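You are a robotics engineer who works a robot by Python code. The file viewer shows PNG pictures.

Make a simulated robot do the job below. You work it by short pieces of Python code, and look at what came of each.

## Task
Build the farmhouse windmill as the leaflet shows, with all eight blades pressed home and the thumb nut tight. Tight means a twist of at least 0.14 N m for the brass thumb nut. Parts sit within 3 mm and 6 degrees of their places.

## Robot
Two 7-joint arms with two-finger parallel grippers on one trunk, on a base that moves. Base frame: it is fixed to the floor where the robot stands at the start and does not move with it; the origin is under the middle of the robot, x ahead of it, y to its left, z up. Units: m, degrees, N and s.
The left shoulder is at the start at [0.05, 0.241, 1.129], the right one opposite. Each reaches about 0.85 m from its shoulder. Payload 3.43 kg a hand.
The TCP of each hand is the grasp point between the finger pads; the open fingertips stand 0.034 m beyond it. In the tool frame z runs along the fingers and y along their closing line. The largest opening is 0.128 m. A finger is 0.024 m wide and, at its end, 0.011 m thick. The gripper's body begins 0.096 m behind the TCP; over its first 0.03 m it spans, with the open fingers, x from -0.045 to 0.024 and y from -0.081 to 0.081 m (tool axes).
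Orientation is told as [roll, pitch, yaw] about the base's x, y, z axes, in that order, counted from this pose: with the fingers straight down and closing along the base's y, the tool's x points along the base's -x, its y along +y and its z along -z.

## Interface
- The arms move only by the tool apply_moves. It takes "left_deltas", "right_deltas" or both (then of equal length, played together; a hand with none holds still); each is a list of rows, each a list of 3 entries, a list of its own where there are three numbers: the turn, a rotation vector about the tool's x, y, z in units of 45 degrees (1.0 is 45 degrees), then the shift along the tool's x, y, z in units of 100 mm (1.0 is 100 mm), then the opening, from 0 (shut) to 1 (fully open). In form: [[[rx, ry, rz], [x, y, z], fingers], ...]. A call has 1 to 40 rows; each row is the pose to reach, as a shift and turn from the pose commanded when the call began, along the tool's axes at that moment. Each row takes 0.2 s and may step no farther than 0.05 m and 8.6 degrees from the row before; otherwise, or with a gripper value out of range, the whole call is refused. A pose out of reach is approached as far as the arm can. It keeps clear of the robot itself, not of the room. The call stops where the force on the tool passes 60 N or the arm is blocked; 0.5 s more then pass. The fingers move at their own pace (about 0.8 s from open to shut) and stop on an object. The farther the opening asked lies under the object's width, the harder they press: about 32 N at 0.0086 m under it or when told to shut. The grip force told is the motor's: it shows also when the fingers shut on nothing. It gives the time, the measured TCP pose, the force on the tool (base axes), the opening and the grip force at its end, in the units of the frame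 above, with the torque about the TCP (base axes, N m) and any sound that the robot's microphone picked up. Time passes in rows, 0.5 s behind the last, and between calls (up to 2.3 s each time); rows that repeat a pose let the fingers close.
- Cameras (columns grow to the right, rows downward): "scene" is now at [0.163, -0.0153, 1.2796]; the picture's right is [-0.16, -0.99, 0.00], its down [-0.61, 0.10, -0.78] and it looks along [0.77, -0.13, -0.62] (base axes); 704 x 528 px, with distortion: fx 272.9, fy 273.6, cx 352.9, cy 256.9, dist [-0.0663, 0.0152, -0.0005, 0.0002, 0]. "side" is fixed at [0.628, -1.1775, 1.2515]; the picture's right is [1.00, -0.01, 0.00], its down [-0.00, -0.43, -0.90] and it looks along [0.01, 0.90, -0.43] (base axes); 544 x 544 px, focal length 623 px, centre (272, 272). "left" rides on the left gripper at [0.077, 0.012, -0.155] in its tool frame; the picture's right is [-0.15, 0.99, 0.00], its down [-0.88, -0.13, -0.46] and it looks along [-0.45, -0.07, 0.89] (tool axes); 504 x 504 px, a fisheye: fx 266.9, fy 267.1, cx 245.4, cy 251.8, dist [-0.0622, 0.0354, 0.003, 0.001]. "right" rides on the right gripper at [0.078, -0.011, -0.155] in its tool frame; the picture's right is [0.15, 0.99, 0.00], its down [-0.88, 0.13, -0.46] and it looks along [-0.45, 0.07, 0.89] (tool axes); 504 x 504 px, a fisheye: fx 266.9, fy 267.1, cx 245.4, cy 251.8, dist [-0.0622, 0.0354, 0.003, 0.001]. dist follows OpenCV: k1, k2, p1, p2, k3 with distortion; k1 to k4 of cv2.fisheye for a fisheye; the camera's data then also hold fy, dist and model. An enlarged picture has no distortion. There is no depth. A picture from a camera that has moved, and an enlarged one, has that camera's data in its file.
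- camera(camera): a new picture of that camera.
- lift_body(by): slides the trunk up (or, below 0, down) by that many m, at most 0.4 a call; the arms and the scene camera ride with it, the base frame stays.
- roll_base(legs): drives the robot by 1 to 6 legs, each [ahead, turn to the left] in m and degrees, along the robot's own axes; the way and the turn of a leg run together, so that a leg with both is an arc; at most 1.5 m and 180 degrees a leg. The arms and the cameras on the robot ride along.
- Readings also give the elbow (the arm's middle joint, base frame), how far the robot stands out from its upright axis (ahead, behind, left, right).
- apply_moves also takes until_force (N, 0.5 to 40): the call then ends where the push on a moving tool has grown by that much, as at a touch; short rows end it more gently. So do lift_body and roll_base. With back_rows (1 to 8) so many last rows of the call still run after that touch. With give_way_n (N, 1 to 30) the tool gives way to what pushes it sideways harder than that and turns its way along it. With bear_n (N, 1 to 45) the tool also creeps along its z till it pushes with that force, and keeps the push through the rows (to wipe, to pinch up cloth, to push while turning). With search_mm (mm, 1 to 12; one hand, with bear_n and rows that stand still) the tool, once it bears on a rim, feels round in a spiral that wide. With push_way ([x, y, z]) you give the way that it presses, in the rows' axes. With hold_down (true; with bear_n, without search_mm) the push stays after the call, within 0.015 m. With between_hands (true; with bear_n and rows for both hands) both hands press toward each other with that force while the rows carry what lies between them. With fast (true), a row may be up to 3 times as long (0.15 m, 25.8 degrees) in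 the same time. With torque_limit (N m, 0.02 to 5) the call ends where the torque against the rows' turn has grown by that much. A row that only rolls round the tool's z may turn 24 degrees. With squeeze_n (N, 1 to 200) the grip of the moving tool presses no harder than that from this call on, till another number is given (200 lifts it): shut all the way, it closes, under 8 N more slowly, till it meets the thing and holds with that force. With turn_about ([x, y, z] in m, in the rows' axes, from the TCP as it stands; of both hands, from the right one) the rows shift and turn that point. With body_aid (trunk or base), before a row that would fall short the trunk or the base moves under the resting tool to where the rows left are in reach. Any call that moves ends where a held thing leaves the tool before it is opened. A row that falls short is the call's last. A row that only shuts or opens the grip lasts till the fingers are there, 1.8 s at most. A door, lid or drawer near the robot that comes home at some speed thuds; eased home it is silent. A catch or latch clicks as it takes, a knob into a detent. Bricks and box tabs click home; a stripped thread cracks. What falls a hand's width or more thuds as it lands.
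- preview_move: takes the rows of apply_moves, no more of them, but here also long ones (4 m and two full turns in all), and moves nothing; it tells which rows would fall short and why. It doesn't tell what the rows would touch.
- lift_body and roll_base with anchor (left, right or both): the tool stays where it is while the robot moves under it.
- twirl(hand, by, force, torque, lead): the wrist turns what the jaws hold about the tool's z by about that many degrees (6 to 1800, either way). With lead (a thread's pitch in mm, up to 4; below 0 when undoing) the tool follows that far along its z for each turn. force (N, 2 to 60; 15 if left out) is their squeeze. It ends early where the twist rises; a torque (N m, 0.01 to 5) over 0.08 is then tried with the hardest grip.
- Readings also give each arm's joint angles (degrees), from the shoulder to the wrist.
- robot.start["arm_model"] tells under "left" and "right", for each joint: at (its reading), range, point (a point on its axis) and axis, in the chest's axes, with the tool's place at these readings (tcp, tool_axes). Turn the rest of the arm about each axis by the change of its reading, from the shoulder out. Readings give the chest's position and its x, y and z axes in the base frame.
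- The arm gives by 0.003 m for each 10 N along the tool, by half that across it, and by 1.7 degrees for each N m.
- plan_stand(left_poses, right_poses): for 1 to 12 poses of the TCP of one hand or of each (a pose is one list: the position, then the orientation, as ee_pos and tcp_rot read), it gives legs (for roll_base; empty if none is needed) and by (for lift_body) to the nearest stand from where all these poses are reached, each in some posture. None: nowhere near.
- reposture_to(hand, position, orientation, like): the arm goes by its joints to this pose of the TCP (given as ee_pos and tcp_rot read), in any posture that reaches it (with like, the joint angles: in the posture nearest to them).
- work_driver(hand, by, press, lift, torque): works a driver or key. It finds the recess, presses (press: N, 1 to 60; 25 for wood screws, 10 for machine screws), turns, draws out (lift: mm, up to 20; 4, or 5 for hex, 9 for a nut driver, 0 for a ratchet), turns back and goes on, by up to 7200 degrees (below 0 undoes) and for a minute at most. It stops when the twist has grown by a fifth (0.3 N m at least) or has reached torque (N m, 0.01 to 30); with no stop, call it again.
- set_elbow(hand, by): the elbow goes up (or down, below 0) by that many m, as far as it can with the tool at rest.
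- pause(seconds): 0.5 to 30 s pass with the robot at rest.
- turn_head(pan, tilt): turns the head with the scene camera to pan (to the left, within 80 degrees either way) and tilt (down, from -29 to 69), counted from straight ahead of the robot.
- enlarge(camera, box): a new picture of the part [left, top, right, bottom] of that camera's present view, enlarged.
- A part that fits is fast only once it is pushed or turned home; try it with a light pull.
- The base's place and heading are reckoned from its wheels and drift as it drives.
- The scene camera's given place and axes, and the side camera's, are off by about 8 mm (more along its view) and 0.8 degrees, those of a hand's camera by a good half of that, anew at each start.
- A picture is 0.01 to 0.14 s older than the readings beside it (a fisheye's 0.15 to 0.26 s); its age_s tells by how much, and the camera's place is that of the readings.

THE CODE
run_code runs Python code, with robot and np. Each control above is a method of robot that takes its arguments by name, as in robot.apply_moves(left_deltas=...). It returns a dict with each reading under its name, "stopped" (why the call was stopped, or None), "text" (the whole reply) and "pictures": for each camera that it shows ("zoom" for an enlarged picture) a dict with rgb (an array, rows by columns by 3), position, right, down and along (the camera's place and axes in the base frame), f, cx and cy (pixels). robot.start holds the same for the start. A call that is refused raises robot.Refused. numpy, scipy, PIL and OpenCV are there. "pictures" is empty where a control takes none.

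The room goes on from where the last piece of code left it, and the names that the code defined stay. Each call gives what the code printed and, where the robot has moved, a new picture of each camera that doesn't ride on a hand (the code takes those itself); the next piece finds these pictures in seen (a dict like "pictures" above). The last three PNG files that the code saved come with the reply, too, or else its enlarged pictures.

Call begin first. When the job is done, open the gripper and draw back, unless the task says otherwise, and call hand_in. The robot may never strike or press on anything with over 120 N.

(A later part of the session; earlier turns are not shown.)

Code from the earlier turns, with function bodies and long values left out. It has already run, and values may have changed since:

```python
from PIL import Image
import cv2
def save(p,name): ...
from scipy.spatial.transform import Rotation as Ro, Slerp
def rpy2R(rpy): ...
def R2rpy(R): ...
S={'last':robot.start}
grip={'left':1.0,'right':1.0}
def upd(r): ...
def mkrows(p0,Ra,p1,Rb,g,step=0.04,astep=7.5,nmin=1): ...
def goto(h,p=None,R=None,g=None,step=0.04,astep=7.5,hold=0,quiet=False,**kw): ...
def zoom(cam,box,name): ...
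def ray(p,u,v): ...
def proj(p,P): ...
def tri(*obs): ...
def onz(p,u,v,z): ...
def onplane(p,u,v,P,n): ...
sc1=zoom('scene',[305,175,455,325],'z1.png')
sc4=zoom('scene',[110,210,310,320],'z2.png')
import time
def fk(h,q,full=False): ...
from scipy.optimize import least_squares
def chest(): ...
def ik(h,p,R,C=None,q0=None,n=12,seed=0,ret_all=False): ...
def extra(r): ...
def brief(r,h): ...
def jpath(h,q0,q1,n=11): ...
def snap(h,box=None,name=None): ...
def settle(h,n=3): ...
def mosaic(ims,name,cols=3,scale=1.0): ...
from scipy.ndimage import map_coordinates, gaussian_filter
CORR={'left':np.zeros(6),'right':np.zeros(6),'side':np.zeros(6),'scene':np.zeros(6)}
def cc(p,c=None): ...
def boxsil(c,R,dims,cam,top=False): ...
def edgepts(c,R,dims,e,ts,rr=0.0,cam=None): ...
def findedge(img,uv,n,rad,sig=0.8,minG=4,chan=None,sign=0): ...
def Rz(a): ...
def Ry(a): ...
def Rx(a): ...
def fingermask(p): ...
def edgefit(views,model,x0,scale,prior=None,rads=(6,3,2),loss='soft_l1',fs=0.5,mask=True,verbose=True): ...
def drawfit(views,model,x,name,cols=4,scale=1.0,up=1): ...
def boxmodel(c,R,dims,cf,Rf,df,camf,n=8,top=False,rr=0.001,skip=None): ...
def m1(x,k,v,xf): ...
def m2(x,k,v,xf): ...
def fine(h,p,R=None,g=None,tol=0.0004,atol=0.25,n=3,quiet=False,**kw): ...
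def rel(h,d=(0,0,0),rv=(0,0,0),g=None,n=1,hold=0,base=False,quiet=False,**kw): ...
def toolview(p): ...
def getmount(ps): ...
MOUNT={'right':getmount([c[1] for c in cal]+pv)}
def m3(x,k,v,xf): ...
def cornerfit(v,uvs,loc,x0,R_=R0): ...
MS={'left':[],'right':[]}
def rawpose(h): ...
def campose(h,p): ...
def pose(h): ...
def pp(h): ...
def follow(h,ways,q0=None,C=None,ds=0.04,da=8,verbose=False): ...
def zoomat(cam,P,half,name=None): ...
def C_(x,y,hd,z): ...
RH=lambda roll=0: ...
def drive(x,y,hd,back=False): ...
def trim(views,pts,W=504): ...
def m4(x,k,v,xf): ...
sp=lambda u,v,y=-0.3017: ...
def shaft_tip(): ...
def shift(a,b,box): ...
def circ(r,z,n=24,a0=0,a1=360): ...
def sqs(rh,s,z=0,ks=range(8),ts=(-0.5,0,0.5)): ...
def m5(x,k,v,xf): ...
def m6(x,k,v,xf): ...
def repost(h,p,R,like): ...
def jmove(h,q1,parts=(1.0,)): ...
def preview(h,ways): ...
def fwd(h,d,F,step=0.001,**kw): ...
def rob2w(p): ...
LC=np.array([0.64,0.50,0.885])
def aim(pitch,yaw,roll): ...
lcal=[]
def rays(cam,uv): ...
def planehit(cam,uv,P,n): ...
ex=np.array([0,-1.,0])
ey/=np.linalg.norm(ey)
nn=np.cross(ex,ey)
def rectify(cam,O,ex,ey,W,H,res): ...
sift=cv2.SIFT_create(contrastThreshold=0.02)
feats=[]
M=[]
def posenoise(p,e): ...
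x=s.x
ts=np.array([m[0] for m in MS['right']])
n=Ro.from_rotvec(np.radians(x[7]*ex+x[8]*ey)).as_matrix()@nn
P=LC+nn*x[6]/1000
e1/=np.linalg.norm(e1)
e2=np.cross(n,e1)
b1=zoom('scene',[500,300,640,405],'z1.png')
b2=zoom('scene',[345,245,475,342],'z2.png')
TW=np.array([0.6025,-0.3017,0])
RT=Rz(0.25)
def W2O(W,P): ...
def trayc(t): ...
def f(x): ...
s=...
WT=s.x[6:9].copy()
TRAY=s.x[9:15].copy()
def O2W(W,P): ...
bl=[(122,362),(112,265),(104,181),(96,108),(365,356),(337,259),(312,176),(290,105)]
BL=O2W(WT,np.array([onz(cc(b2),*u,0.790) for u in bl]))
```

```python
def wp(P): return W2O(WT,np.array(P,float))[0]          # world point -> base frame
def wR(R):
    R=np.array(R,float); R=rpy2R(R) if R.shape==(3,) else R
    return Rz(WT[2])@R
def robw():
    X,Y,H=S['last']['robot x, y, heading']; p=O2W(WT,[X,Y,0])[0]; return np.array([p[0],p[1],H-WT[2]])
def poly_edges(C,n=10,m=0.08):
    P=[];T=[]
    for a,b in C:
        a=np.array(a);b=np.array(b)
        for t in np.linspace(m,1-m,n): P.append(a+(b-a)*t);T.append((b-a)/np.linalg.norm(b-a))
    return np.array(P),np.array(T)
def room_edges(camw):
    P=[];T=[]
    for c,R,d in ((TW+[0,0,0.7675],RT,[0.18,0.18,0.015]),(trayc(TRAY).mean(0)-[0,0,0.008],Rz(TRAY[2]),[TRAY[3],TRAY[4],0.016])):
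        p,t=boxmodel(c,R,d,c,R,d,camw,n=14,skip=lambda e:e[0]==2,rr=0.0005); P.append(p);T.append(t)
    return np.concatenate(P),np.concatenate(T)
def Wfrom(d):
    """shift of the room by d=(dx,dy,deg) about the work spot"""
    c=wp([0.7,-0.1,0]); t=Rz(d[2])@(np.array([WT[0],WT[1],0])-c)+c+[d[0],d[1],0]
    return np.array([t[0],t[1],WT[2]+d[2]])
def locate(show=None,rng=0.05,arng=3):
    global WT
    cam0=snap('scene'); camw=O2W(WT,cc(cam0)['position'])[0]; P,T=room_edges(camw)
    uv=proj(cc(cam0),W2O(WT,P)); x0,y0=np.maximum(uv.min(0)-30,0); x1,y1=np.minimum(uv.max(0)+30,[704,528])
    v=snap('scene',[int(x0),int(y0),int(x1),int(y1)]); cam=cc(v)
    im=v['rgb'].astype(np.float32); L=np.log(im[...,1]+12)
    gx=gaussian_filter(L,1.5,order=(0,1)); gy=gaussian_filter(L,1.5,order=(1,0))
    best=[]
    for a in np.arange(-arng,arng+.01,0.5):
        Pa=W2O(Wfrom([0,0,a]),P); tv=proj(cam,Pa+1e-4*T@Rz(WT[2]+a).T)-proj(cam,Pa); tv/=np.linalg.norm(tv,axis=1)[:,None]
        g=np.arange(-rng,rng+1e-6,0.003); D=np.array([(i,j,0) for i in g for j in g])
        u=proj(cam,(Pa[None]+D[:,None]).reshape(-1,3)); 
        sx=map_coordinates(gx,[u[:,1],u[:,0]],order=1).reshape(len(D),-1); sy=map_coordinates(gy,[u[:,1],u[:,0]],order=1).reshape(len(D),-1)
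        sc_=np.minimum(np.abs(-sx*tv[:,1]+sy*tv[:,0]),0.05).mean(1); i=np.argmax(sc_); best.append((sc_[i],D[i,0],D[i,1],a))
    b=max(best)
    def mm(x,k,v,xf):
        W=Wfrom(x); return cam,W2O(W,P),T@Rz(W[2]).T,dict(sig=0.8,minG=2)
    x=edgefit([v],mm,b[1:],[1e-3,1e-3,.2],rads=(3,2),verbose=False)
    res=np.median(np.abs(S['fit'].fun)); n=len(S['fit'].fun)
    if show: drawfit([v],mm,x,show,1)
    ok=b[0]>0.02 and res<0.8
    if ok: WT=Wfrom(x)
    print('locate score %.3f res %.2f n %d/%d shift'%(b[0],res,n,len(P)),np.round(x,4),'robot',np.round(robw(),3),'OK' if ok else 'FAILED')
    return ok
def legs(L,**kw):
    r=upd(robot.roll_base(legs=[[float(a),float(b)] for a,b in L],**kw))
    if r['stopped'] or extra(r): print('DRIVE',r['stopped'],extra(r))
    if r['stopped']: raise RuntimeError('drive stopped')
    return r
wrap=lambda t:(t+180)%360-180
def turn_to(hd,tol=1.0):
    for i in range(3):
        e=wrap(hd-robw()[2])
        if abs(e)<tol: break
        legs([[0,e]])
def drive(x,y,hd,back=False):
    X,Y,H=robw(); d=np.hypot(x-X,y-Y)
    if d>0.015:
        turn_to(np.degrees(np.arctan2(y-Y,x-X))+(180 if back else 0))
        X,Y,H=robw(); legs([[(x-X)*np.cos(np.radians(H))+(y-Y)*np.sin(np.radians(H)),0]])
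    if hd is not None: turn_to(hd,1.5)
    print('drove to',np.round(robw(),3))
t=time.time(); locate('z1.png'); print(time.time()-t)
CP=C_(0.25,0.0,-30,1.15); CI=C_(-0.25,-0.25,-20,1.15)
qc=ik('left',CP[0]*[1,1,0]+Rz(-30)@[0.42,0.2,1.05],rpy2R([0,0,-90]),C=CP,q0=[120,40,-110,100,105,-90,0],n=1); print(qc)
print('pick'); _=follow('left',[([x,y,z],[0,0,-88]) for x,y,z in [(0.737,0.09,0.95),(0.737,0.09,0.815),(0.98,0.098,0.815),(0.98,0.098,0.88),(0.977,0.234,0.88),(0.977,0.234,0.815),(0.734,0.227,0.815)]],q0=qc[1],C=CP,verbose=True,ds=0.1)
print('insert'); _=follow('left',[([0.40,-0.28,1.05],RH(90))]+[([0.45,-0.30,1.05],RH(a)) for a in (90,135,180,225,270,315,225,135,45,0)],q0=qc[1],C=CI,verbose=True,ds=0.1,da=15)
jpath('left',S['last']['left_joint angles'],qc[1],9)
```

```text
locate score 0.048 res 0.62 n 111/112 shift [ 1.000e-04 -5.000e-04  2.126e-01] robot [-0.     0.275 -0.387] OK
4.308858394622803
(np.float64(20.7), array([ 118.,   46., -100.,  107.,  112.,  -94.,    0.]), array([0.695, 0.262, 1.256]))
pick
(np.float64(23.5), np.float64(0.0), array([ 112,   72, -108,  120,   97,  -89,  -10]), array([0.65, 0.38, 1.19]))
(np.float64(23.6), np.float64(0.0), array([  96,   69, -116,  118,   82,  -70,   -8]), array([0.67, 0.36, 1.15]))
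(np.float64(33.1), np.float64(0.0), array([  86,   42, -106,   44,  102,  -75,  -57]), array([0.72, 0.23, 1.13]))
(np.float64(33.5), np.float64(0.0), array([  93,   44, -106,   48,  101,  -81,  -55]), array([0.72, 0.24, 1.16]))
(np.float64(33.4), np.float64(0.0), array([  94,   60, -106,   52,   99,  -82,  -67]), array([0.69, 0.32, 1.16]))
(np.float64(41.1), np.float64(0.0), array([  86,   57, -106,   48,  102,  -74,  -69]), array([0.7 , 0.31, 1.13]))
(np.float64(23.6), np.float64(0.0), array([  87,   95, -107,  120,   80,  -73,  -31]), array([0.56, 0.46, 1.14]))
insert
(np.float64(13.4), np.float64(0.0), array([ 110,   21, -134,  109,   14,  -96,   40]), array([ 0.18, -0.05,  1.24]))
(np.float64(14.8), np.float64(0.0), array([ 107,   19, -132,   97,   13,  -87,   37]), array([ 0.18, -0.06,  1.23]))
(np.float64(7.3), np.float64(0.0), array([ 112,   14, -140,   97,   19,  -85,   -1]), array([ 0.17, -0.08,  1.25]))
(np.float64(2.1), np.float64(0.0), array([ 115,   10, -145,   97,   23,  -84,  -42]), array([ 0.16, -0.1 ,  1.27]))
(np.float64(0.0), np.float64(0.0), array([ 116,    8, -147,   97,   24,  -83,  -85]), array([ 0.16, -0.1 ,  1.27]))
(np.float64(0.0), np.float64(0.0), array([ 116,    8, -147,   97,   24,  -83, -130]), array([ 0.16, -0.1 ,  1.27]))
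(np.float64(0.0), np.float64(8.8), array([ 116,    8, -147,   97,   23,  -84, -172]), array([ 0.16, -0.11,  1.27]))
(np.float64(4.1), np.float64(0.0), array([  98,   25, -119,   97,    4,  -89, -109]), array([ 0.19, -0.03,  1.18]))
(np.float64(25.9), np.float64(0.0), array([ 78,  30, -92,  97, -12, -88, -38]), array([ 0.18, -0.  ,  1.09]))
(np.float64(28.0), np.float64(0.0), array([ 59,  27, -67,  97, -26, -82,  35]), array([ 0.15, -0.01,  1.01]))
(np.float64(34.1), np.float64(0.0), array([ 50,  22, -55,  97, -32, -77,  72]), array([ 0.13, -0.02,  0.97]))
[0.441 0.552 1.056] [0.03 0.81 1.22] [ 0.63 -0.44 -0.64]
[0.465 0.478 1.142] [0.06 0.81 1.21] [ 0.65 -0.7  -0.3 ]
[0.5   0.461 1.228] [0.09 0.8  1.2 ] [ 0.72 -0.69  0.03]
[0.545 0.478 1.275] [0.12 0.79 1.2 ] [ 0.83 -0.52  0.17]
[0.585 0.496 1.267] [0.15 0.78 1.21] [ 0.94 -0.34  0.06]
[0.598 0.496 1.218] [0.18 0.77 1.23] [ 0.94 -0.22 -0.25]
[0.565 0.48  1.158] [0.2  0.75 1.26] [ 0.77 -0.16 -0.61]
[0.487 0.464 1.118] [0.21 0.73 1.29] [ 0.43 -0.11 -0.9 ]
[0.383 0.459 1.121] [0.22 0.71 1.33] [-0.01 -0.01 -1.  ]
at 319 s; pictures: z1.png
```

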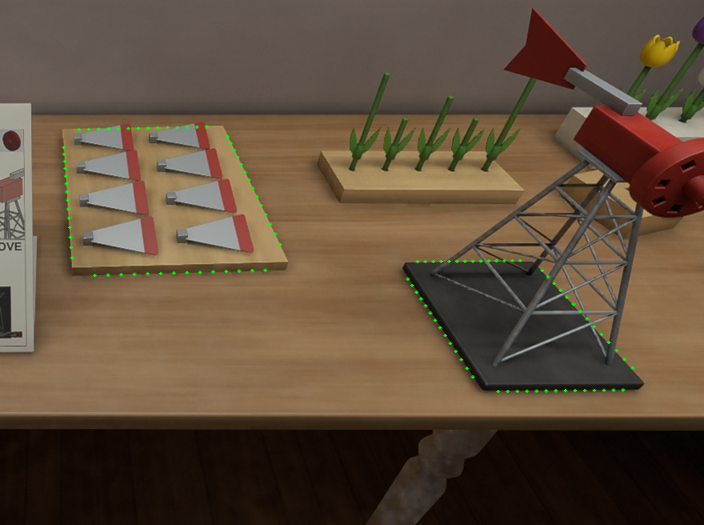

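```python
qc_=[118,40,-105,107,108,-88,60]
jpath('left',S['last']['left_joint angles'],qc_,5)
def jmove2(h,q1,n=4):
    q0=np.array(S['last'][h+'_joint angles']); q1=np.array(q1,float); s=0
    while s<1-1e-6:
        for ds in (1/n,1.5/n,0.6/n,2/n):
            s1=min(1,s+ds); q=q0*(1-s1)+q1*s1; c,Rc=chest(); p,R=fk(h,q); U,_,Vt=np.linalg.svd(Rc@R)
            try: repost(h,Rc@p+c,U@Vt,q); s=s1; break
            except robot.Refused as e: print('refused',round(s1,2),e)
        else: return False
    return True
print(jmove2('left',qc_))
```

```text
[0.441 0.552 1.056] [0.03 0.81 1.22] [ 0.63 -0.44 -0.64]
[0.495 0.445 1.214] [0.1  0.8  1.19] [ 0.69 -0.72  0.  ]
[0.58  0.454 1.25 ] [0.16 0.77 1.21] [ 0.9  -0.43  0.04]
[0.568 0.434 1.142] [0.22 0.74 1.26] [ 0.77 -0.23 -0.6 ]
[0.398 0.434 1.093] [0.24 0.69 1.34] [ 0.05  0.03 -1.  ]
left t 320.3 pos [0.4964, 0.4461, 1.2143] rot [90.2, 45.3, -136.1] F [0.3, -0.9, 0.1] M [-0.02, 0.0, 0.01] w 0.1279 gf 0.1 q [64, 77, -62, 120, -47, 6, -3] stop None
left t 321.9 pos [0.5797, 0.4545, 1.2509] rot [92.5, -25.3, -116.6] F [0.7, -0.5, 1.1] M [0.02, -0.03, -0.01] w 0.1279 gf 0.1 q [91, 65, -88, 116, 2, -25, 24] stop None
left t 323.9 pos [0.5678, 0.4338, 1.143] rot [20.5, -50.3, -42.4] F [0.0, -0.2, 0.3] M [0.0, -0.01, -0.01] w 0.1279 gf 0.0 q [98, 52, -89, 111, 57, -58, 37] stop None
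left t 325.6 pos [0.3977, 0.4342, 1.0958] rot [2.3, -2.7, -3.7] F [0.8, 0.0, 0.0] M [0.01, 0.0, 0.03] w 0.1279 gf 0.1 q [115, 40, -101, 107, 106, -91, 61] stop None
True
at 326 s; pictures: scene, side
```

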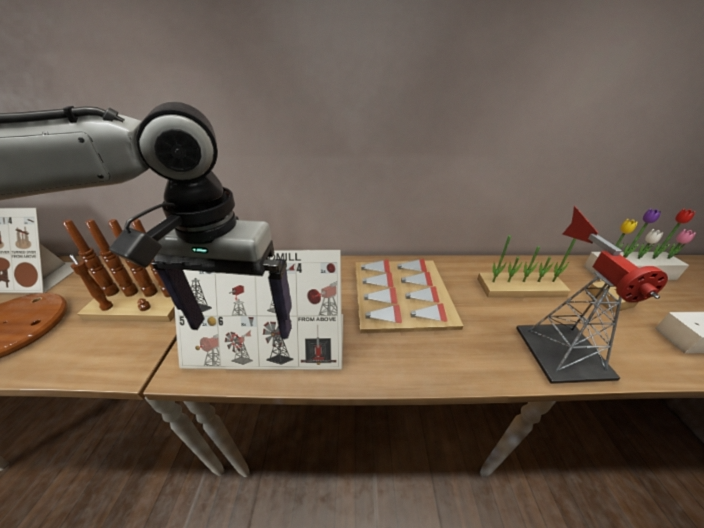

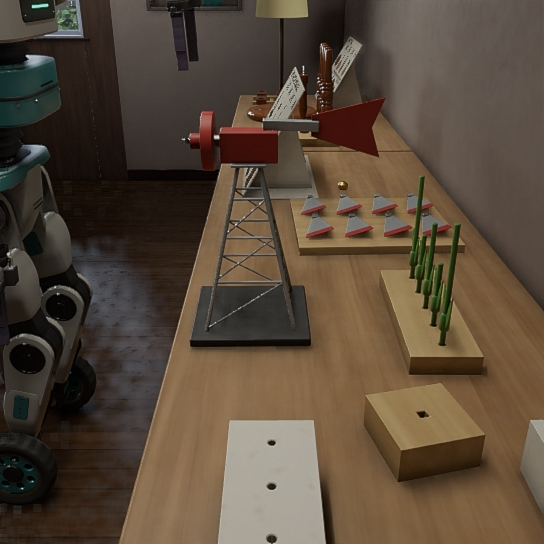

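```python
lz=zoom('scene',[160,235,360,385],'z1.png'); lz['cam']='scene'
n=Ro.from_rotvec(np.radians(0.52*ex-1.02*ey)).as_matrix()@nn; Pp=LC+nn*-0.03812
sc=snap('scene')
LFc=np.array([O2W(WT,onplane(cc(sc),*u,Pp,n))[0] for u in [(341,250),(171,251),(342,368),(179,367)]]); print(np.round(LFc,3))
def grid(a,b,c,n1,n2): return np.array([a+(b-a)*i+(c-a)*j for i in np.linspace(0,1,n1) for j in np.linspace(0,1,n2)])
OB={'leaflet':np.r_[grid(LFc[0],LFc[1],LFc[2],44,30)+[0.003,0,0],grid(np.array([0.765,0.30,0.763]),np.array([0.765,0.72,0.763]),np.array([0.57,0.30,0.763]),30,10)]}
OB['mill']=np.array([[x,-0.3017+r_*np.cos(a),1.05+r_*np.sin(a)] for x in (0.505,0.54) for r_ in (0.05,0.1,0.14) for a in np.linspace(0,6.28,60)]+[[x,-0.3,z] for x in np.arange(0.56,0.8,0.01) for z in (1.04,1.075,1.11)]+[[0.6025+sx*w,-0.3017+sy*w,z] for z in np.arange(0.78,1.02,0.01) for w in [0.075-(z-0.78)*0.235] for sx in(-1,1) for sy in(-1,1)])
OB['stems']=np.array([[0.87,y,z] for y in np.arange(-0.5,-0.18,0.02) for z in np.arange(0.8,0.98,0.02)])
def segd(P,a,b):
    t=np.clip((P-a)@(b-a)/((b-a)@(b-a)),0,1); return np.linalg.norm(P-a-t[:,None]*(b-a),axis=1).min()
def boxd(L,lo,hi): return np.linalg.norm(np.maximum(0,np.maximum(np.array(lo)-L,L-np.array(hi))),axis=1).min()
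def clear(h,q=None,C=None,names=('leaflet','mill','stems'),w=None):
    if q is None: q=S['last'][h+'_joint angles']
    if C is None:
        c,Rc=chest(); c=O2W(WT,c)[0]; Rc=Rz(-WT[2])@Rc
    else: c,Rc=C
    if w is None: w=grip[h]*0.128
    p,R,pts=fk(h,q,True); p=Rc@p+c; R=Rc@R; pts=[Rc@x+c for x in pts]; out={}
    for nm in names:
        P=OB[nm]; L=(P-p)@R; sy=1 if h=='left' else -1
        d={'upper':segd(P,pts[1],pts[3])-0.07,'fore':min(segd(P,pts[3],(pts[3]+pts[5])/2)-0.06,segd(P,pts[3],pts[5])-0.048),'wrist':segd(P,pts[5],p-R[:,2]*0.14)-0.048,
           'body':boxd(L,[-0.045,-0.085,-0.15],[0.03,0.085,-0.096]),'cam':boxd(L,[0.03,sy*0.012-0.025,-0.195],[0.112,sy*0.012+0.025,-0.145]),'fing':boxd(L,[-0.013,-w/2-0.017,-0.096],[0.013,w/2+0.017,0.034])}
        k=min(d,key=d.get); out[nm]=(k,round(float(d[k]),3))
    return out
print(clear('left'))
NUT=np.array([0.830,0.383,0.76])
for st in [(0.24,0.1,-25,1.225),(0.24,0.0,-25,1.225),(0.24,0.2,-25,1.225),(0.24,0.15,-10,1.225)]:
    C=C_(*st); print(st)
    for yw in (-90,-135):
        o=follow('left',[([0.78,0.3,1.12],[0,0,yw]),([0.83,0.383,1.08],[0,0,yw]),([0.83,0.383,0.796],[0,0,yw])],C=C,ds=0.1,da=15)
        print('  ',yw,o[-1],clear('left',o[-1][2],C,('leaflet',),0.05))
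```

```text
[[0.716 0.301 1.024]
 [0.713 0.724 1.026]
 [0.567 0.301 0.766]
 [0.564 0.722 0.767]]
{'leaflet': ('fing', 0.247), 'mill': ('fing', 0.525), 'stems': ('fing', 0.71)}
(0.24, 0.1, -25, 1.225)
   -90 (np.float64(28.3), np.float64(0.0), array([  82,   71, -117,   81,   93,  -56,  -55]), array([0.61, 0.51, 1.2 ])) {'leaflet': ('fing', 0.019)}
   -135 (np.float64(28.1), np.float64(0.0), array([  82,   71, -116,   81,   93,  -56, -100]), array([0.61, 0.51, 1.2 ])) {'leaflet': ('fing', 0.028)}
(0.24, 0.0, -25, 1.225)
   -90 (np.float64(26.0), np.float64(0.0), array([  83,   77, -121,   72,  102,  -54,  -74]), array([0.59, 0.43, 1.2 ])) {'leaflet': ('fing', 0.021)}
   -135 (np.float64(26.0), np.float64(0.0), array([  83,   77, -120,   72,  102,  -54, -119]), array([0.59, 0.43, 1.2 ])) {'leaflet': ('fore', 0.026)}
(0.24, 0.2, -25, 1.225)
   -90 (np.float64(30.4), np.float64(0.0), array([  81,   60, -113,   83,   89,  -58,  -41]), array([0.65, 0.56, 1.19])) {'leaflet': ('fing', 0.027)}
   -135 (np.float64(29.9), np.float64(0.0), array([  80,   60, -112,   83,   88,  -59,  -86]), array([0.65, 0.56, 1.19])) {'leaflet': ('fing', 0.028)}
(0.24, 0.15, -10, 1.225)
   -90 (np.float64(31.3), np.float64(0.0), array([  78,   41, -107,   65,   92,  -63,  -54]), array([0.6 , 0.52, 1.17])) {'leaflet': ('fore', 0.017)}
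   -135 (np.float64(30.6), np.float64(0.0), array([  77,   41, -106,   65,   91,  -64,  -99]), array([0.6 , 0.52, 1.16])) {'leaflet': ('fore', 0.013)}
at 326 s; pictures: z1.png
```

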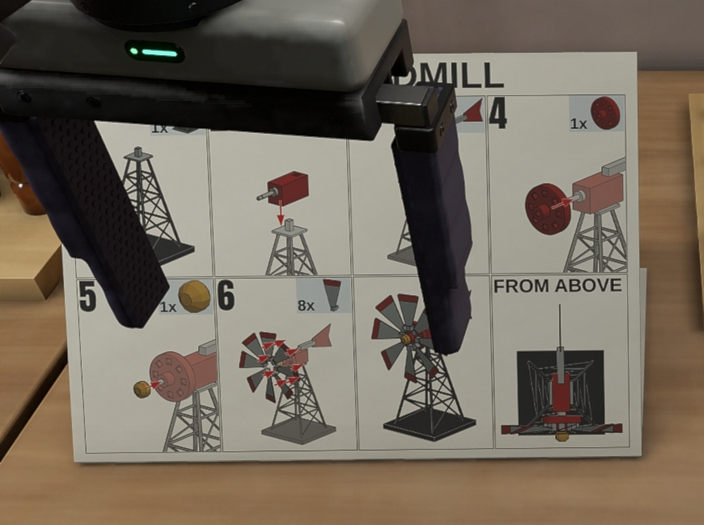

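```python
def wgo(h,p,R=None,**kw): return goto(h,wp(p),None if R is None else wR(R),**kw)
r=goto('left',rob2w([0.42,0.2,1.15]),[0,0,-20])
drive(0.25,0.22,-25)
r=upd(robot.turn_head(pan=-5,tilt=50))
locate('z1.png'); print(clear('left'))
```

```text
left t 326.6 pos [0.3814, 0.4678, 1.1497] rot [-0.1, 0.0, -20.1] F [0.2, -0.2, -0.2] M [-0.01, 0.0, 0.01] w 0.1279 gf 0.1 q [119, 46, -97, 105, 113, -99, 39] stop None
drove to [  0.244   0.215 -25.087]
locate score 0.048 res 0.49 n 112/112 shift [-0.0019 -0.0035 -0.3851] robot [  0.244   0.216 -24.702] OK
{'leaflet': ('fing', 0.096), 'mill': ('fing', 0.35), 'stems': ('fing', 0.448)}
at 333 s; pictures: scene, side, z1.png
```

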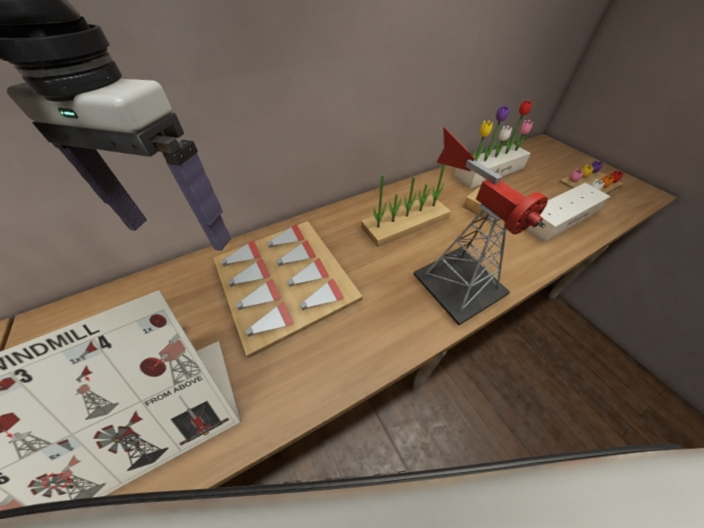

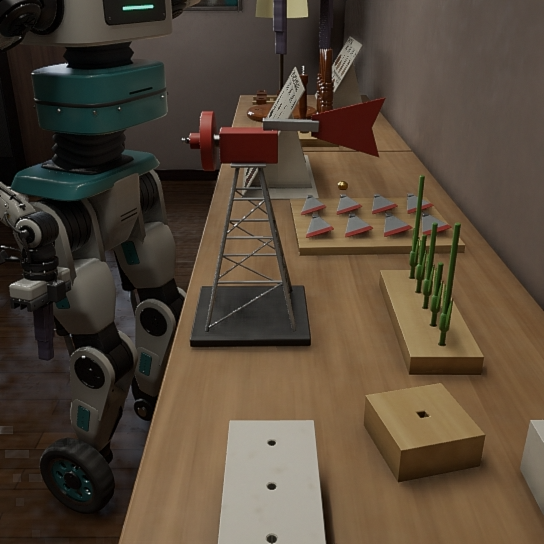

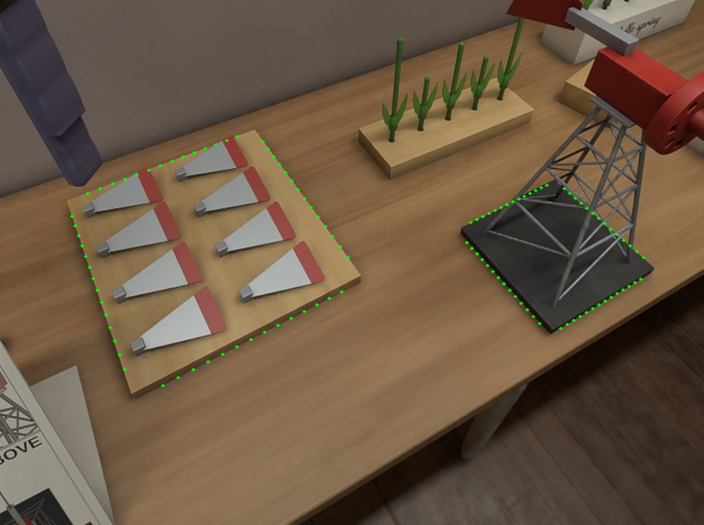

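```python
r=wgo('left',[0.86,0.22,1.10],[0,0,-88],g=0.5); print(clear('left'))
r=wgo('left',[0.895,0.22,0.95],[0,0,-88]); print(clear('left'))
bv=[]
for P_,rp in (([0.895,0.21,0.86],[0,0,-88]),([0.895,0.21,0.86],[0,0,-160]),([0.90,0.20,0.86],[0,0,-20])):
    r=wgo('left',P_,rp,g=0.9,hold=3); print(clear('left',names=('leaflet',)))
    bv.append((zoomat('left',wp([0.895,0.225,0.785]),42),zoomat('left',wp([0.895,0.18,0.785]),100)))
mosaic([b[0] for b in bv]+[b[1] for b in bv],'m.png',3)
```

```text
left t 334.3 pos [0.8244, 0.2154, 1.0999] rot [0.1, 0.1, -87.8] F [-0.6, -0.1, 0.6] M [0.01, 0.0, 0.04] w 0.0637 gf 0.0 q [106, 37, -96, 71, 101, -97, -29] stop None
{'leaflet': ('fing', 0.121), 'mill': ('body', 0.426), 'stems': ('fing', 0.421)}
left t 336.0 pos [0.8604, 0.2136, 0.9479] rot [-0.2, -0.2, -87.8] F [-0.4, 0.8, -0.4] M [0.0, 0.02, 0.02] w 0.0637 gf 0.1 q [91, 33, -101, 61, 96, -81, -36] stop None
{'leaflet': ('body', 0.106), 'mill': ('body', 0.431), 'stems': ('body', 0.384)}
left t 337.3 pos [0.8597, 0.208, 0.8616] rot [0.3, 0.0, -87.6] F [1.0, -0.5, 0.3] M [0.0, -0.02, 0.03] w 0.1153 gf 0.0 q [81, 29, -101, 55, 92, -73, -37] stop None
{'leaflet': ('fore', 0.076)}
left t 340.0 pos [0.859, 0.2041, 0.857] rot [-0.2, 0.2, -159.4] F [-0.4, 0.3, -0.6] M [0.02, 0.0, 0.02] w 0.1153 gf 0.1 q [81, 28, -101, 54, 92, -73, -109] stop None
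{'leaflet': ('fore', 0.073)}
left t 344.5 pos [0.868, 0.1982, 0.8601] rot [-0.1, 0.2, -19.9] F [-0.6, -0.7, 0.0] M [0.01, -0.03, -0.02] w 0.1153 gf 0.1 q [82, 26, -103, 49, 96, -73, 28] stop None
{'leaflet': ('fore', 0.078)}
at 345 s; pictures: scene, side, m.png
```

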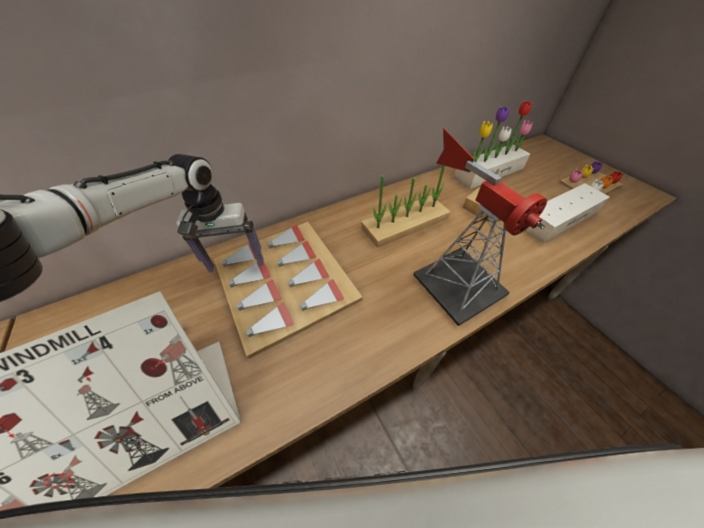

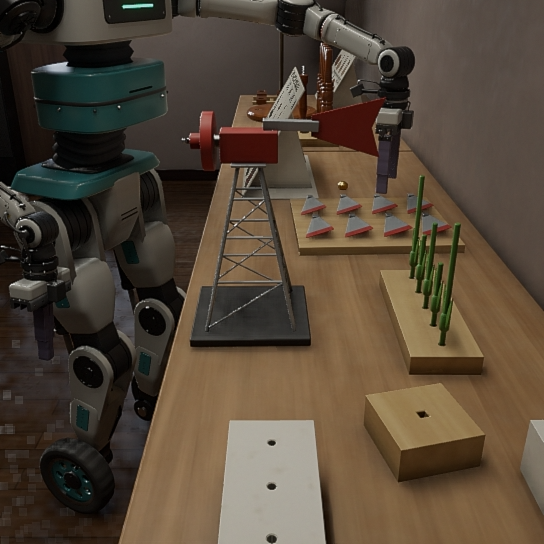

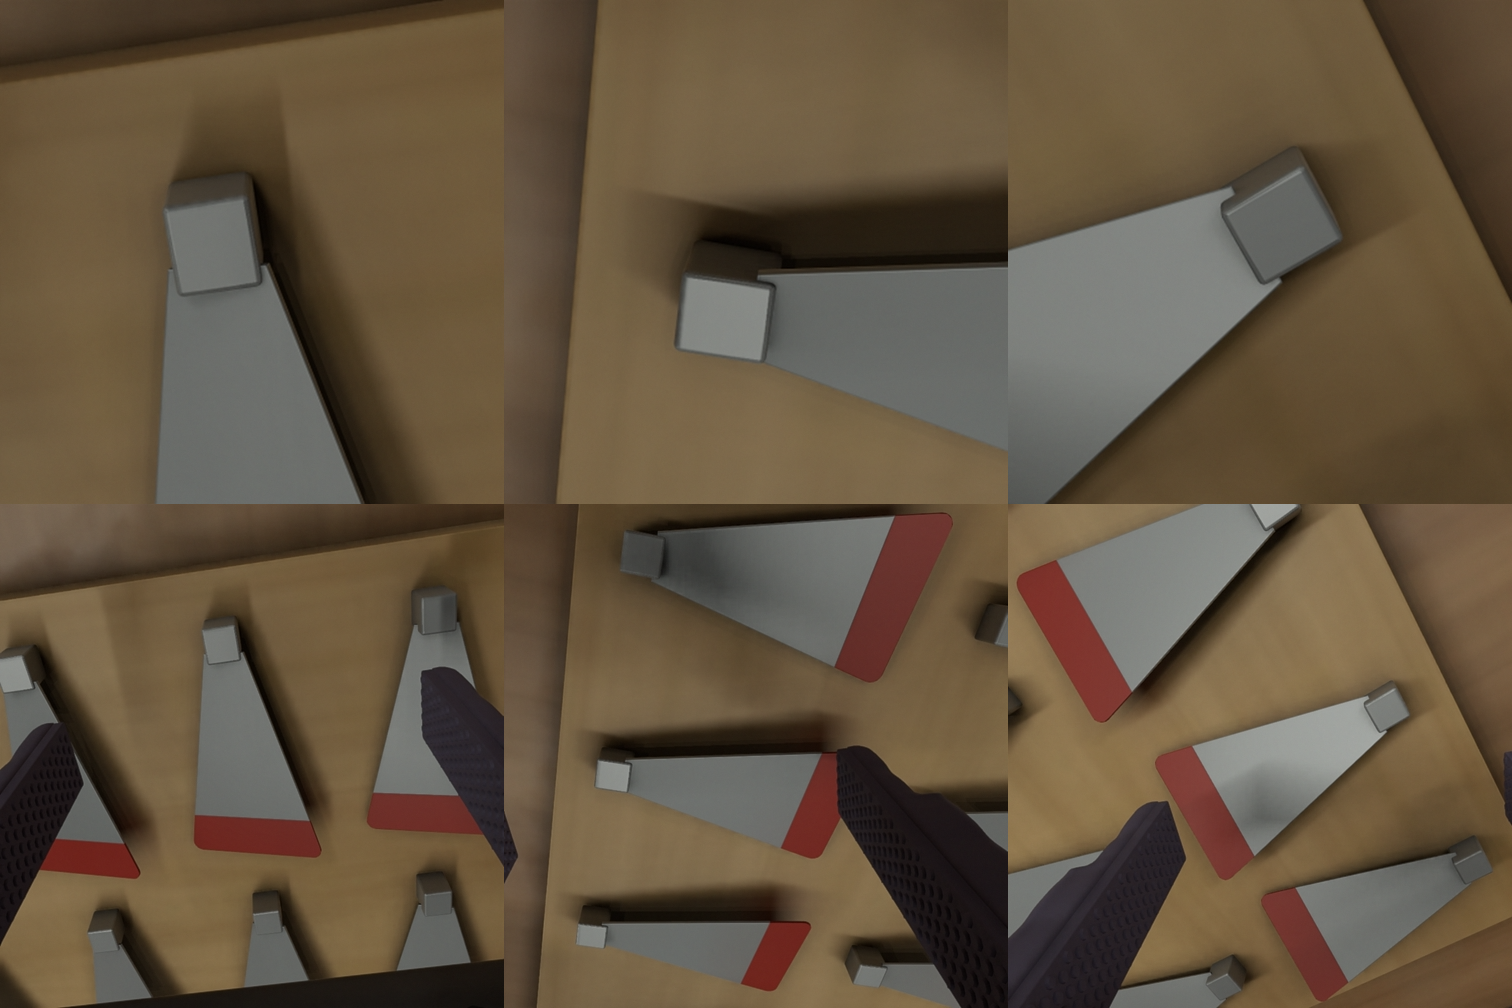

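```python
A=[b[0] for b in bv]; B=[b[1] for b in bv]
pts={'t-x+y':[(165,207),(675,348),(1305,165)],'t+x+y':[(248,195),(684,274),(1343,240)],'t+x-y':[(263,283),(775,284),(1265,283)],'t-x-y':[(178,296),(766,362),(1221,206)],
'root-x':[(169,269),None,(1230,187)],'root+x':[(270,264),(758,271),(1281,283)],'b+x+y':[(250,172),(697,239),None],'b-x+y':[(172,182),None,(1297,146)]}
res={k:trim(A,v) for k,v in pts.items()}
res['red-x']=trim(B,[(196,815-504),(781,847-504),(1193,744-504)]); res['red+x']=trim(B,[(310,821-504),(823,752-504),(1254,856-504)])
c0=np.mean([res[k][0] for k in list(res)[:4]],0); print(c0,O2W(WT,c0))
for k,v in res.items(): print(k,np.round((v[0]-c0)@Rz(1.67+WT[2])*1000,1),v[1])
```

```text
[0.85495  0.226525 0.7932  ] [[0.88927566 0.23068626 0.7932    ]]
t-x+y [-5.9  6.7  0.3] [0.0006, 0.002, 0.0016]
t+x+y [6.1 6.6 1. ] [0.0008, 0.002, 0.0014]
t+x-y [ 6.3 -6.4 -0.1] [0.0006, 0.0019, 0.0017]
t-x-y [-6.5 -6.8 -1.2] [0.0005, 0.002, 0.0019]
root-x [-7.2 -3.1 -4.5] [0.0004, 0.0004]
root+x [ 7.6 -4.1 -0.6] [0.0007, 0.0017, 0.0013]
b+x+y [  5.8   5.6 -16.2] [0.0011, 0.0011]
b-x+y [ -5.5   7.8 -13.6] [0.0006, 0.0006]
red-x [-24.9 -76.7 -11.8] [0.0006, 0.0017, 0.002]
red+x [ 24.6 -77.    4.6] [0.0002, 0.0015, 0.0014]
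at 345 s; pictures: none, as the robot has not moved
```

```python
r=wgo('left',[0.89,0.25,0.95],[0,0,-100],g=0.5); print(clear('left',names=('leaflet',)))
r=wgo('left',[0.86,0.383,0.95],[0,0,-120]); print(clear('left',names=('leaflet',)))
r=upd(robot.set_elbow(hand='left',by=0.06)); brief(r,'left'); print(r['left_elbow'],clear('left',names=('leaflet',)))
r=wgo('left',[0.83,0.383,0.86],[0,0,-120],step=0.02,hold=3); print(clear('left',names=('leaflet',)))
n0=zoomat('left',wp([0.83,0.383,0.77]),42,'z1.png')
```

```text
left t 347.1 pos [0.8527, 0.2435, 0.9494] rot [0.0, -0.1, -99.7] F [0.3, 0.1, 0.8] M [0.02, -0.02, -0.02] w 0.0644 gf 0.0 q [90, 39, -99, 68, 94, -82, -47] stop None
{'leaflet': ('body', 0.094)}
left t 348.8 pos [0.8211, 0.3794, 0.9504] rot [0.1, 0.1, -119.7] F [0.7, -0.3, -0.1] M [0.0, -0.01, 0.01] w 0.0644 gf 0.1 q [91, 63, -100, 87, 91, -81, -72] stop None
{'leaflet': ('body', 0.046)}
left t 350.3 pos [0.8219, 0.3774, 0.9485] rot [0.2, 0.1, -119.7] F [-0.2, 0.6, 0.6] M [-0.01, 0.02, 0.01] w 0.0644 gf 0.0 q [115, 57, -135, 86, 106, -67, -74] stop None
[0.6132, 0.5633, 1.2941] {'leaflet': ('body', 0.047)}
left t 351.9 pos [0.7939, 0.3792, 0.8588] rot [0.0, 0.2, -119.7] F [0.9, 0.7, 0.0] M [-0.01, 0.03, 0.03] w 0.0644 gf 0.1 q [96, 60, -124, 90, 94, -62, -68] stop None
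{'leaflet': ('body', 0.02)}
at 352 s; pictures: scene, side, z1.png
```

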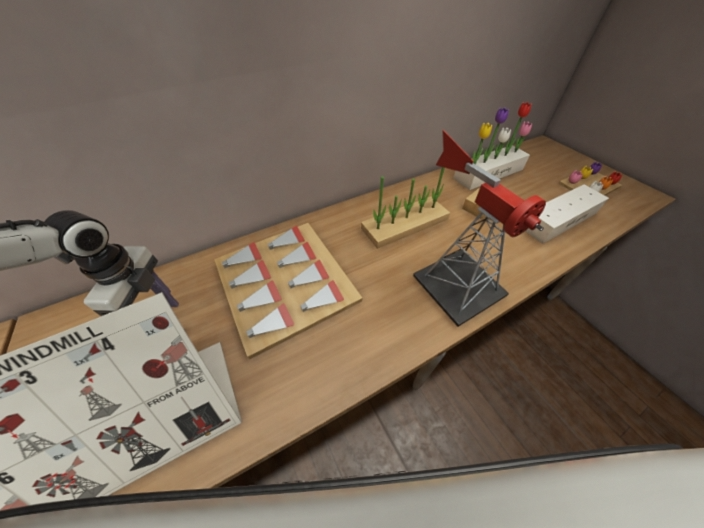

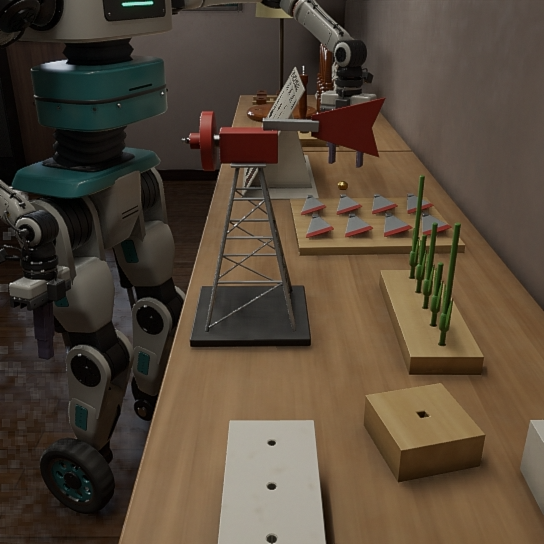

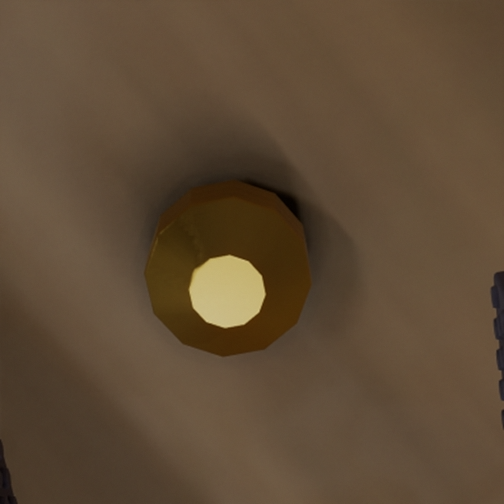

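```python
nv=[n0]
for a in (45,45):
    r=rel('left',[0,0,0],[0,0,a],n=6,hold=3); print(clear('left',names=('leaflet',)))
    nv.append(zoomat('left',wp([0.83,0.383,0.77]),42))
r=rel('left',[0,0,0.03],[0,0,-30],n=6,hold=3); print(clear('left',names=('leaflet',)))
nv.append(zoomat('left',wp([0.83,0.383,0.77]),42))
mosaic(nv,'m.png',4,0.75)
def topc(v):
    im=v['rgb'].astype(float); g=im[...,0]+im[...,1]; m=(g>0.5*(np.percentile(g,99.5)+np.median(g))).astype(np.uint8)
    n,lab,st,cen=cv2.connectedComponentsWithStats(m); i=1+np.argmax(st[1:,4]); return cen[i],st[i,4]
for v in nv: print(topc(v))
```

```text
left t 353.8 pos [0.7944, 0.378, 0.8589] rot [-0.4, 0.1, -164.4] F [0.2, -0.2, -0.2] M [0.01, 0.01, 0.02] w 0.0644 gf 0.0 q [94, 60, -120, 89, 92, -63, -112] stop None
{'leaflet': ('body', 0.048)}
left t 355.7 pos [0.7948, 0.3766, 0.8594] rot [-0.1, -0.3, 150.5] F [-0.6, 0.3, -0.7] M [-0.01, 0.0, 0.0] w 0.0644 gf 0.0 q [93, 60, -119, 89, 92, -64, -158] stop None
{'leaflet': ('body', 0.033)}
left t 357.6 pos [0.7949, 0.379, 0.8296] rot [-0.2, -0.3, -179.5] F [-0.3, -0.5, 0.2] M [0.05, 0.0, 0.02] w 0.0644 gf 0.1 q [90, 58, -121, 86, 92, -59, -128] stop None
{'leaflet': ('fore', 0.058)}
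(array([226.66547958, 291.1151472 ]), np.int32(4212))
(array([242.18151016, 309.06727977]), np.int32(4132))
(array([262.76887025, 312.65934879]), np.int32(4054))
(array([259.70435285, 309.10766564]), np.int32(5192))
at 358 s; pictures: scene, side, m.png
```

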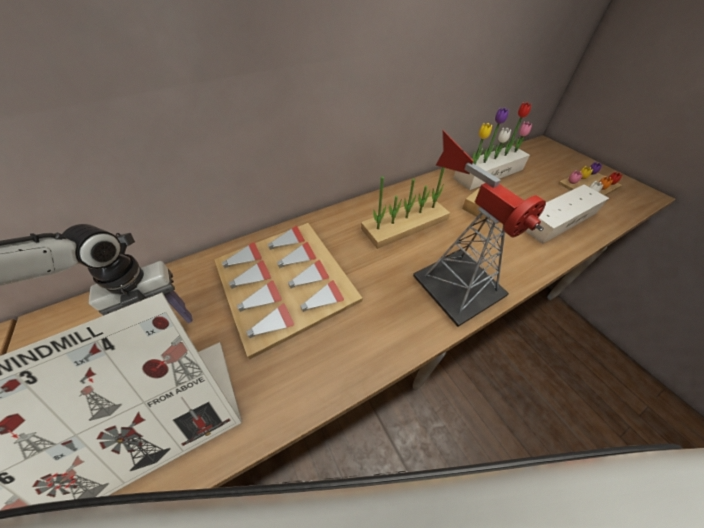

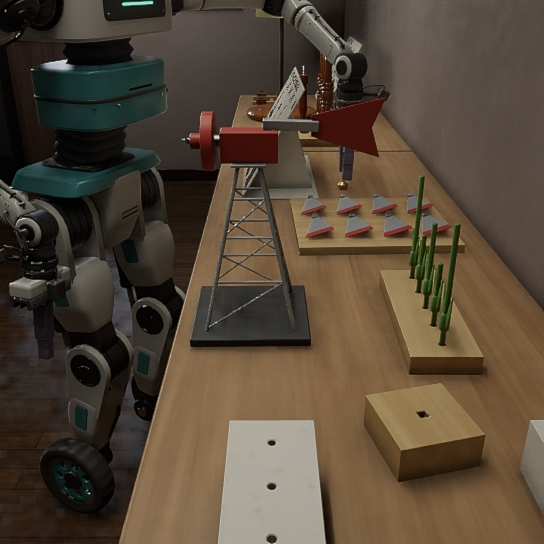

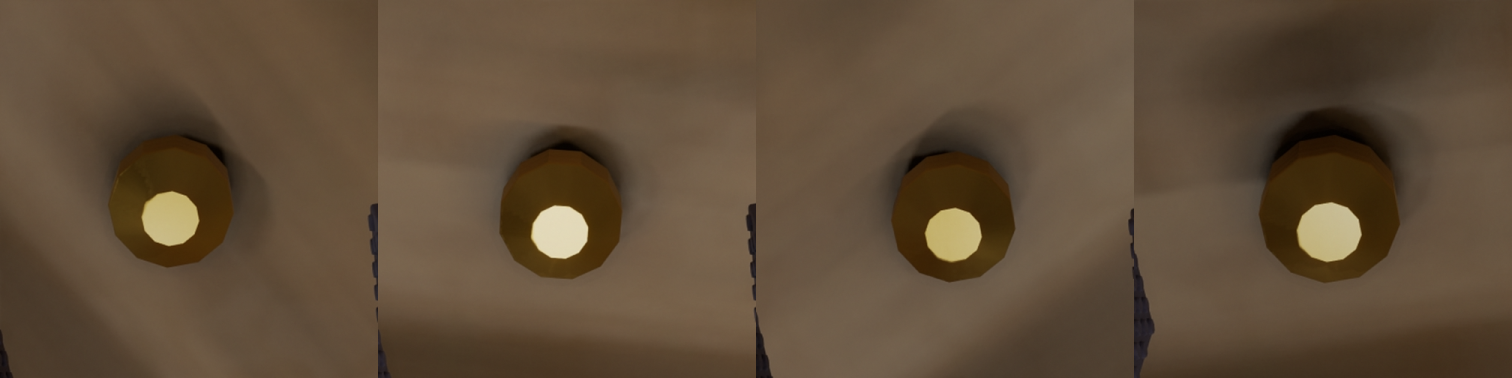

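```python
tcs=[topc(v)[0] for v in nv]
X,rs=tri(*[(cc(v),*c) for v,c in zip(nv,tcs)]); print(X,rs)
for v,c in zip(nv,tcs):
    print(onz(cc(v),*c,X[2]), np.round(planehit(cc(toolview(v)),c,np.array([0,0,v['tp'][2]-X[2]]),np.array([0,0,1.]))*1000,1), np.round(v['tp'],4))
def poly12(r,z,a0,ts=(-0.5,0,0.5),ks=range(12)):
    P=[];T=[]
    for k in ks:
        R=Rz(a0+30*k)
        for t in ts: P.append(R@np.array([r,t*r*0.268,z]));T.append(R@np.array([0,1.,0]))
    return np.array(P),np.array(T)
def m7(x,k,v,xf):
    cam=cc(v); c=np.r_[x[7+2*k:9+2*k],X[2]]
    d=cam['position']-X; a=np.degrees(np.arctan2(d[1],d[0])); far=[j for j in range(12) if abs(wrap(xf[0]+30*j-a))>95]; near=[j for j in range(12) if abs(wrap(xf[0]+30*j-a))<70]
    parts=[poly12(x[1],0,x[0]),poly12(x[2],x[3],x[0],ks=far),poly12(x[2],x[4],x[0],ks=near)]
    return cam,np.concatenate([p[0] for p in parts])+c,np.concatenate([p[1] for p in parts]),dict(sig=0.8,minG=1.0)
best=None
for a0 in (0,10,20):
    x7=edgefit(nv,m7,np.r_[a0,0.0057,0.0127,-0.007,-0.014,0,0,np.concatenate([onz(cc(v),*c,X[2])[:2] for v,c in zip(nv,tcs)])],[1]+[1e-3]*14,rads=(6,3,2),mask=False,verbose=False,prior=lambda x:x[5:7])
    print(np.round(x7[:5],4),np.median(np.abs(S['fit'].fun)))
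drawfit(nv,m7,x7,'m.png',4,0.75)
```

```text
[0.7906 0.3791 0.7802] [0.0004, 0.0004, 0.001, 0.0015]
[0.7909 0.3794 0.7802] [[-1.8 -3.3 80. ]] [0.7947 0.3792 0.8602]
[0.7903 0.3793 0.7802] [[-5.2 -1.4 80.5]] [0.7957 0.379  0.8607]
[0.7902 0.38   0.7802] [[-4.7  0.9 79.2]] [0.7949 0.3782 0.8594]
[0.7912 0.3777 0.7802] [[-4.1 -0.1 48.7]] [0.7956 0.3774 0.8289]
[ 2.6203  0.0057  0.0128 -0.0063 -0.0155] 0.260550268213122
[ 2.6215  0.0057  0.0128 -0.0063 -0.0155] 0.2599425487245396
[ 3.15665e+01  5.70000e-03  1.29000e-02 -6.30000e-03 -1.55000e-02] 0.23356591240223668
at 358 s; pictures: m.png
```

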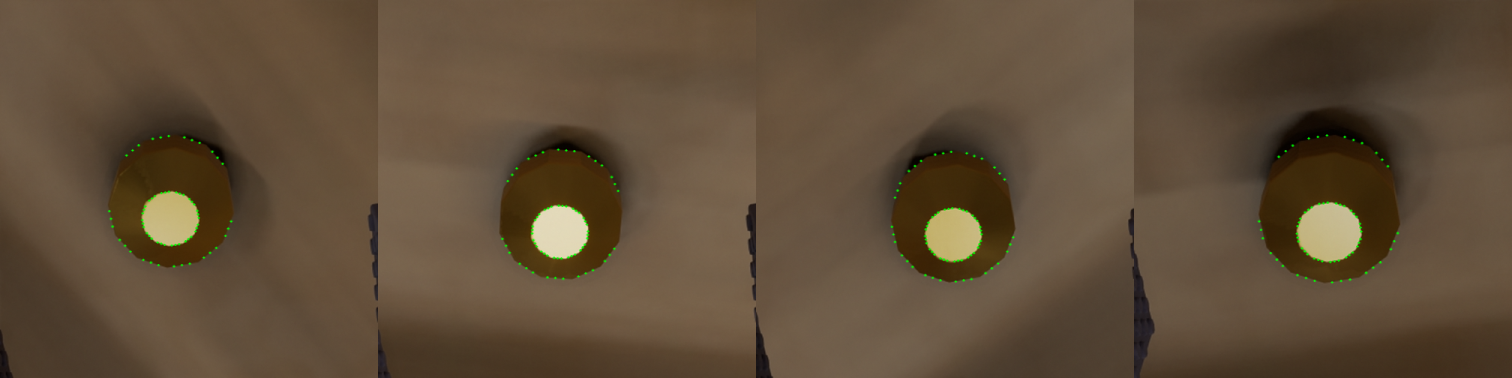

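```python
r=rel('left',[-0.0042,-0.0003,0.025],[0,0,-1.7],g=0.36,n=5,hold=2); print(clear('left',names=('leaflet',)))
r=fwd('left',0.016,3); pp('left'); print(clear('left',names=('leaflet',)))
n1=snap('left',[200,185,300,285],'z1.png')
c,ar=topc(n1); print(c,ar)
for z in (0.012,0.014,0.016): print(np.round(planehit(cc(toolview(n1)),c,np.array([0,0,z]),np.array([0,0,1.]))*1000,2))
```

```text
left t 359.1 pos [0.7894, 0.3781, 0.8037] rot [-0.3, -0.3, -178.0] F [0.4, -1.0, 0.5] M [-0.01, 0.03, -0.01] w 0.0463 gf 0.0 q [86, 57, -121, 85, 91, -56, -126] stop None
{'leaflet': ('fore', 0.04)}
left t 362.3 pos [0.7891, 0.3776, 0.7947] rot [-0.2, -0.3, -178.1] F [0.1, 0.1, 0.3] M [0.02, -0.02, 0.0] w 0.0463 gf 0.1 q [86, 56, -123, 83, 92, -54, -127] stop stopped in row 14 (left hand): the force on the tool changed by as much as was asked; the commanded pose now lies on the row's line, as far along as the tool got stopped in row 14 (left hand): the force on the tool changed by as much as was asked; the commanded pose now lies on the row's line, as far along as the tool got
left cam-pose [0.7908 0.3781 0.7949] [  -0.27   -0.21 -178.03]
{'leaflet': ('fore', 0.034)}
[205.74561404 311.68361244] 5016
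[[ 1.29 -0.65 12.  ]]
[[ 0.33 -0.83 14.  ]]
[[-0.63 -1.01 16.  ]]
at 362 s; pictures: scene, side, z1.png
```

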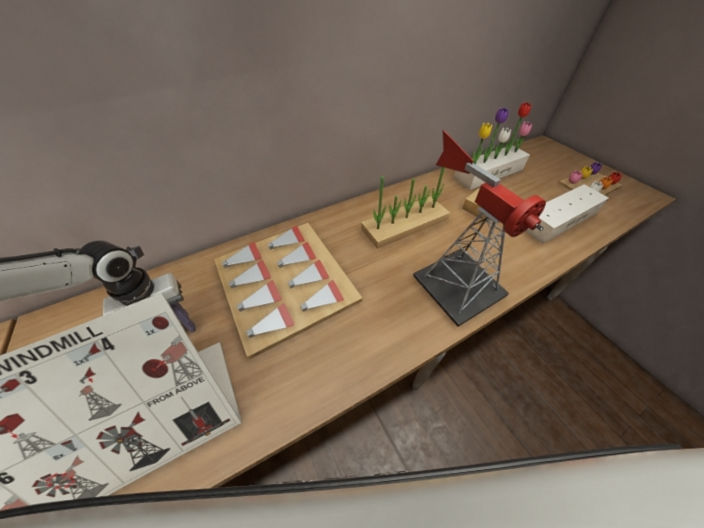

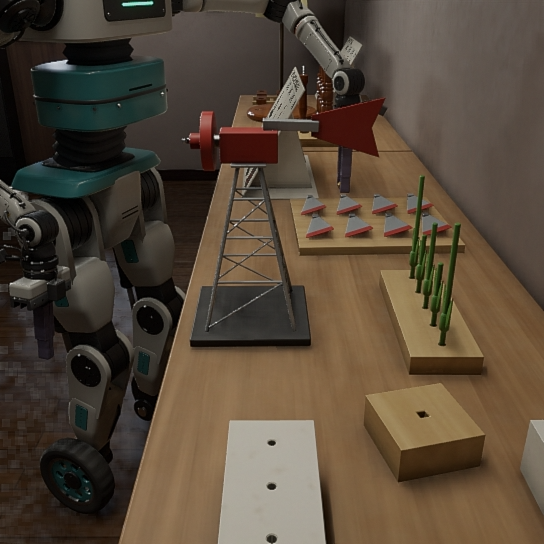

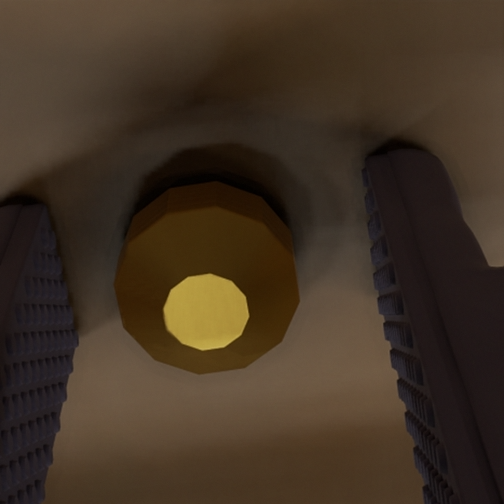

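```python
print(np.round(planehit(cc(toolview(n1)),np.array([(47,203),(366,158)]),np.array([0,0,0.034]),np.array([0,0,1.]))*1000,2))
r=rel('left',[0,-0.0005,-0.002],n=2,hold=2)
r=rel('left',g=0.0,hold=5)
n2=snap('left',[200,185,300,285])
r=rel('left',[0,0,-0.03],n=10,hold=1)
n3=snap('left',[200,185,300,285])
for v in (n2,n3):
    c,ar=topc(v); print(c,ar,np.round(planehit(cc(toolview(v)),c,np.array([0,0,0.0165]),np.array([0,0,1.]))*1000,2))
mosaic([n2,n3],'m.png',2)
```

```text
[[ 11.67 -22.83  34.  ]
 [ 11.55  24.03  34.  ]]
left t 363.9 pos [0.7904, 0.3788, 0.7988] rot [-0.2, -0.3, -178.1] F [-0.4, 0.2, -0.8] M [0.01, 0.0, 0.02] w 0.0463 gf 0.2 q [87, 56, -123, 84, 92, -55, -126] stop None
left t 365.7 pos [0.7905, 0.3788, 0.7988] rot [-0.4, -0.2, -177.8] F [0.3, 1.6, 0.4] M [-0.01, -0.02, -0.02] w 0.0258 gf 32.0 q [86, 56, -122, 84, 92, -55, -126] stop None
left t 368.0 pos [0.7909, 0.3799, 0.8283] rot [-0.4, -0.2, -177.8] F [0.2, 0.3, -2.1] M [-0.03, -0.01, 0.02] w 0.0258 gf 31.7 q [90, 59, -121, 87, 92, -59, -126] stop None
[214.40562914 293.59809603] 4832 [[ 1.66  0.54 16.5 ]]
[214.40282099 293.73283551] 4821 [[ 1.64  0.54 16.5 ]]
at 368 s; pictures: scene, side, m.png
```

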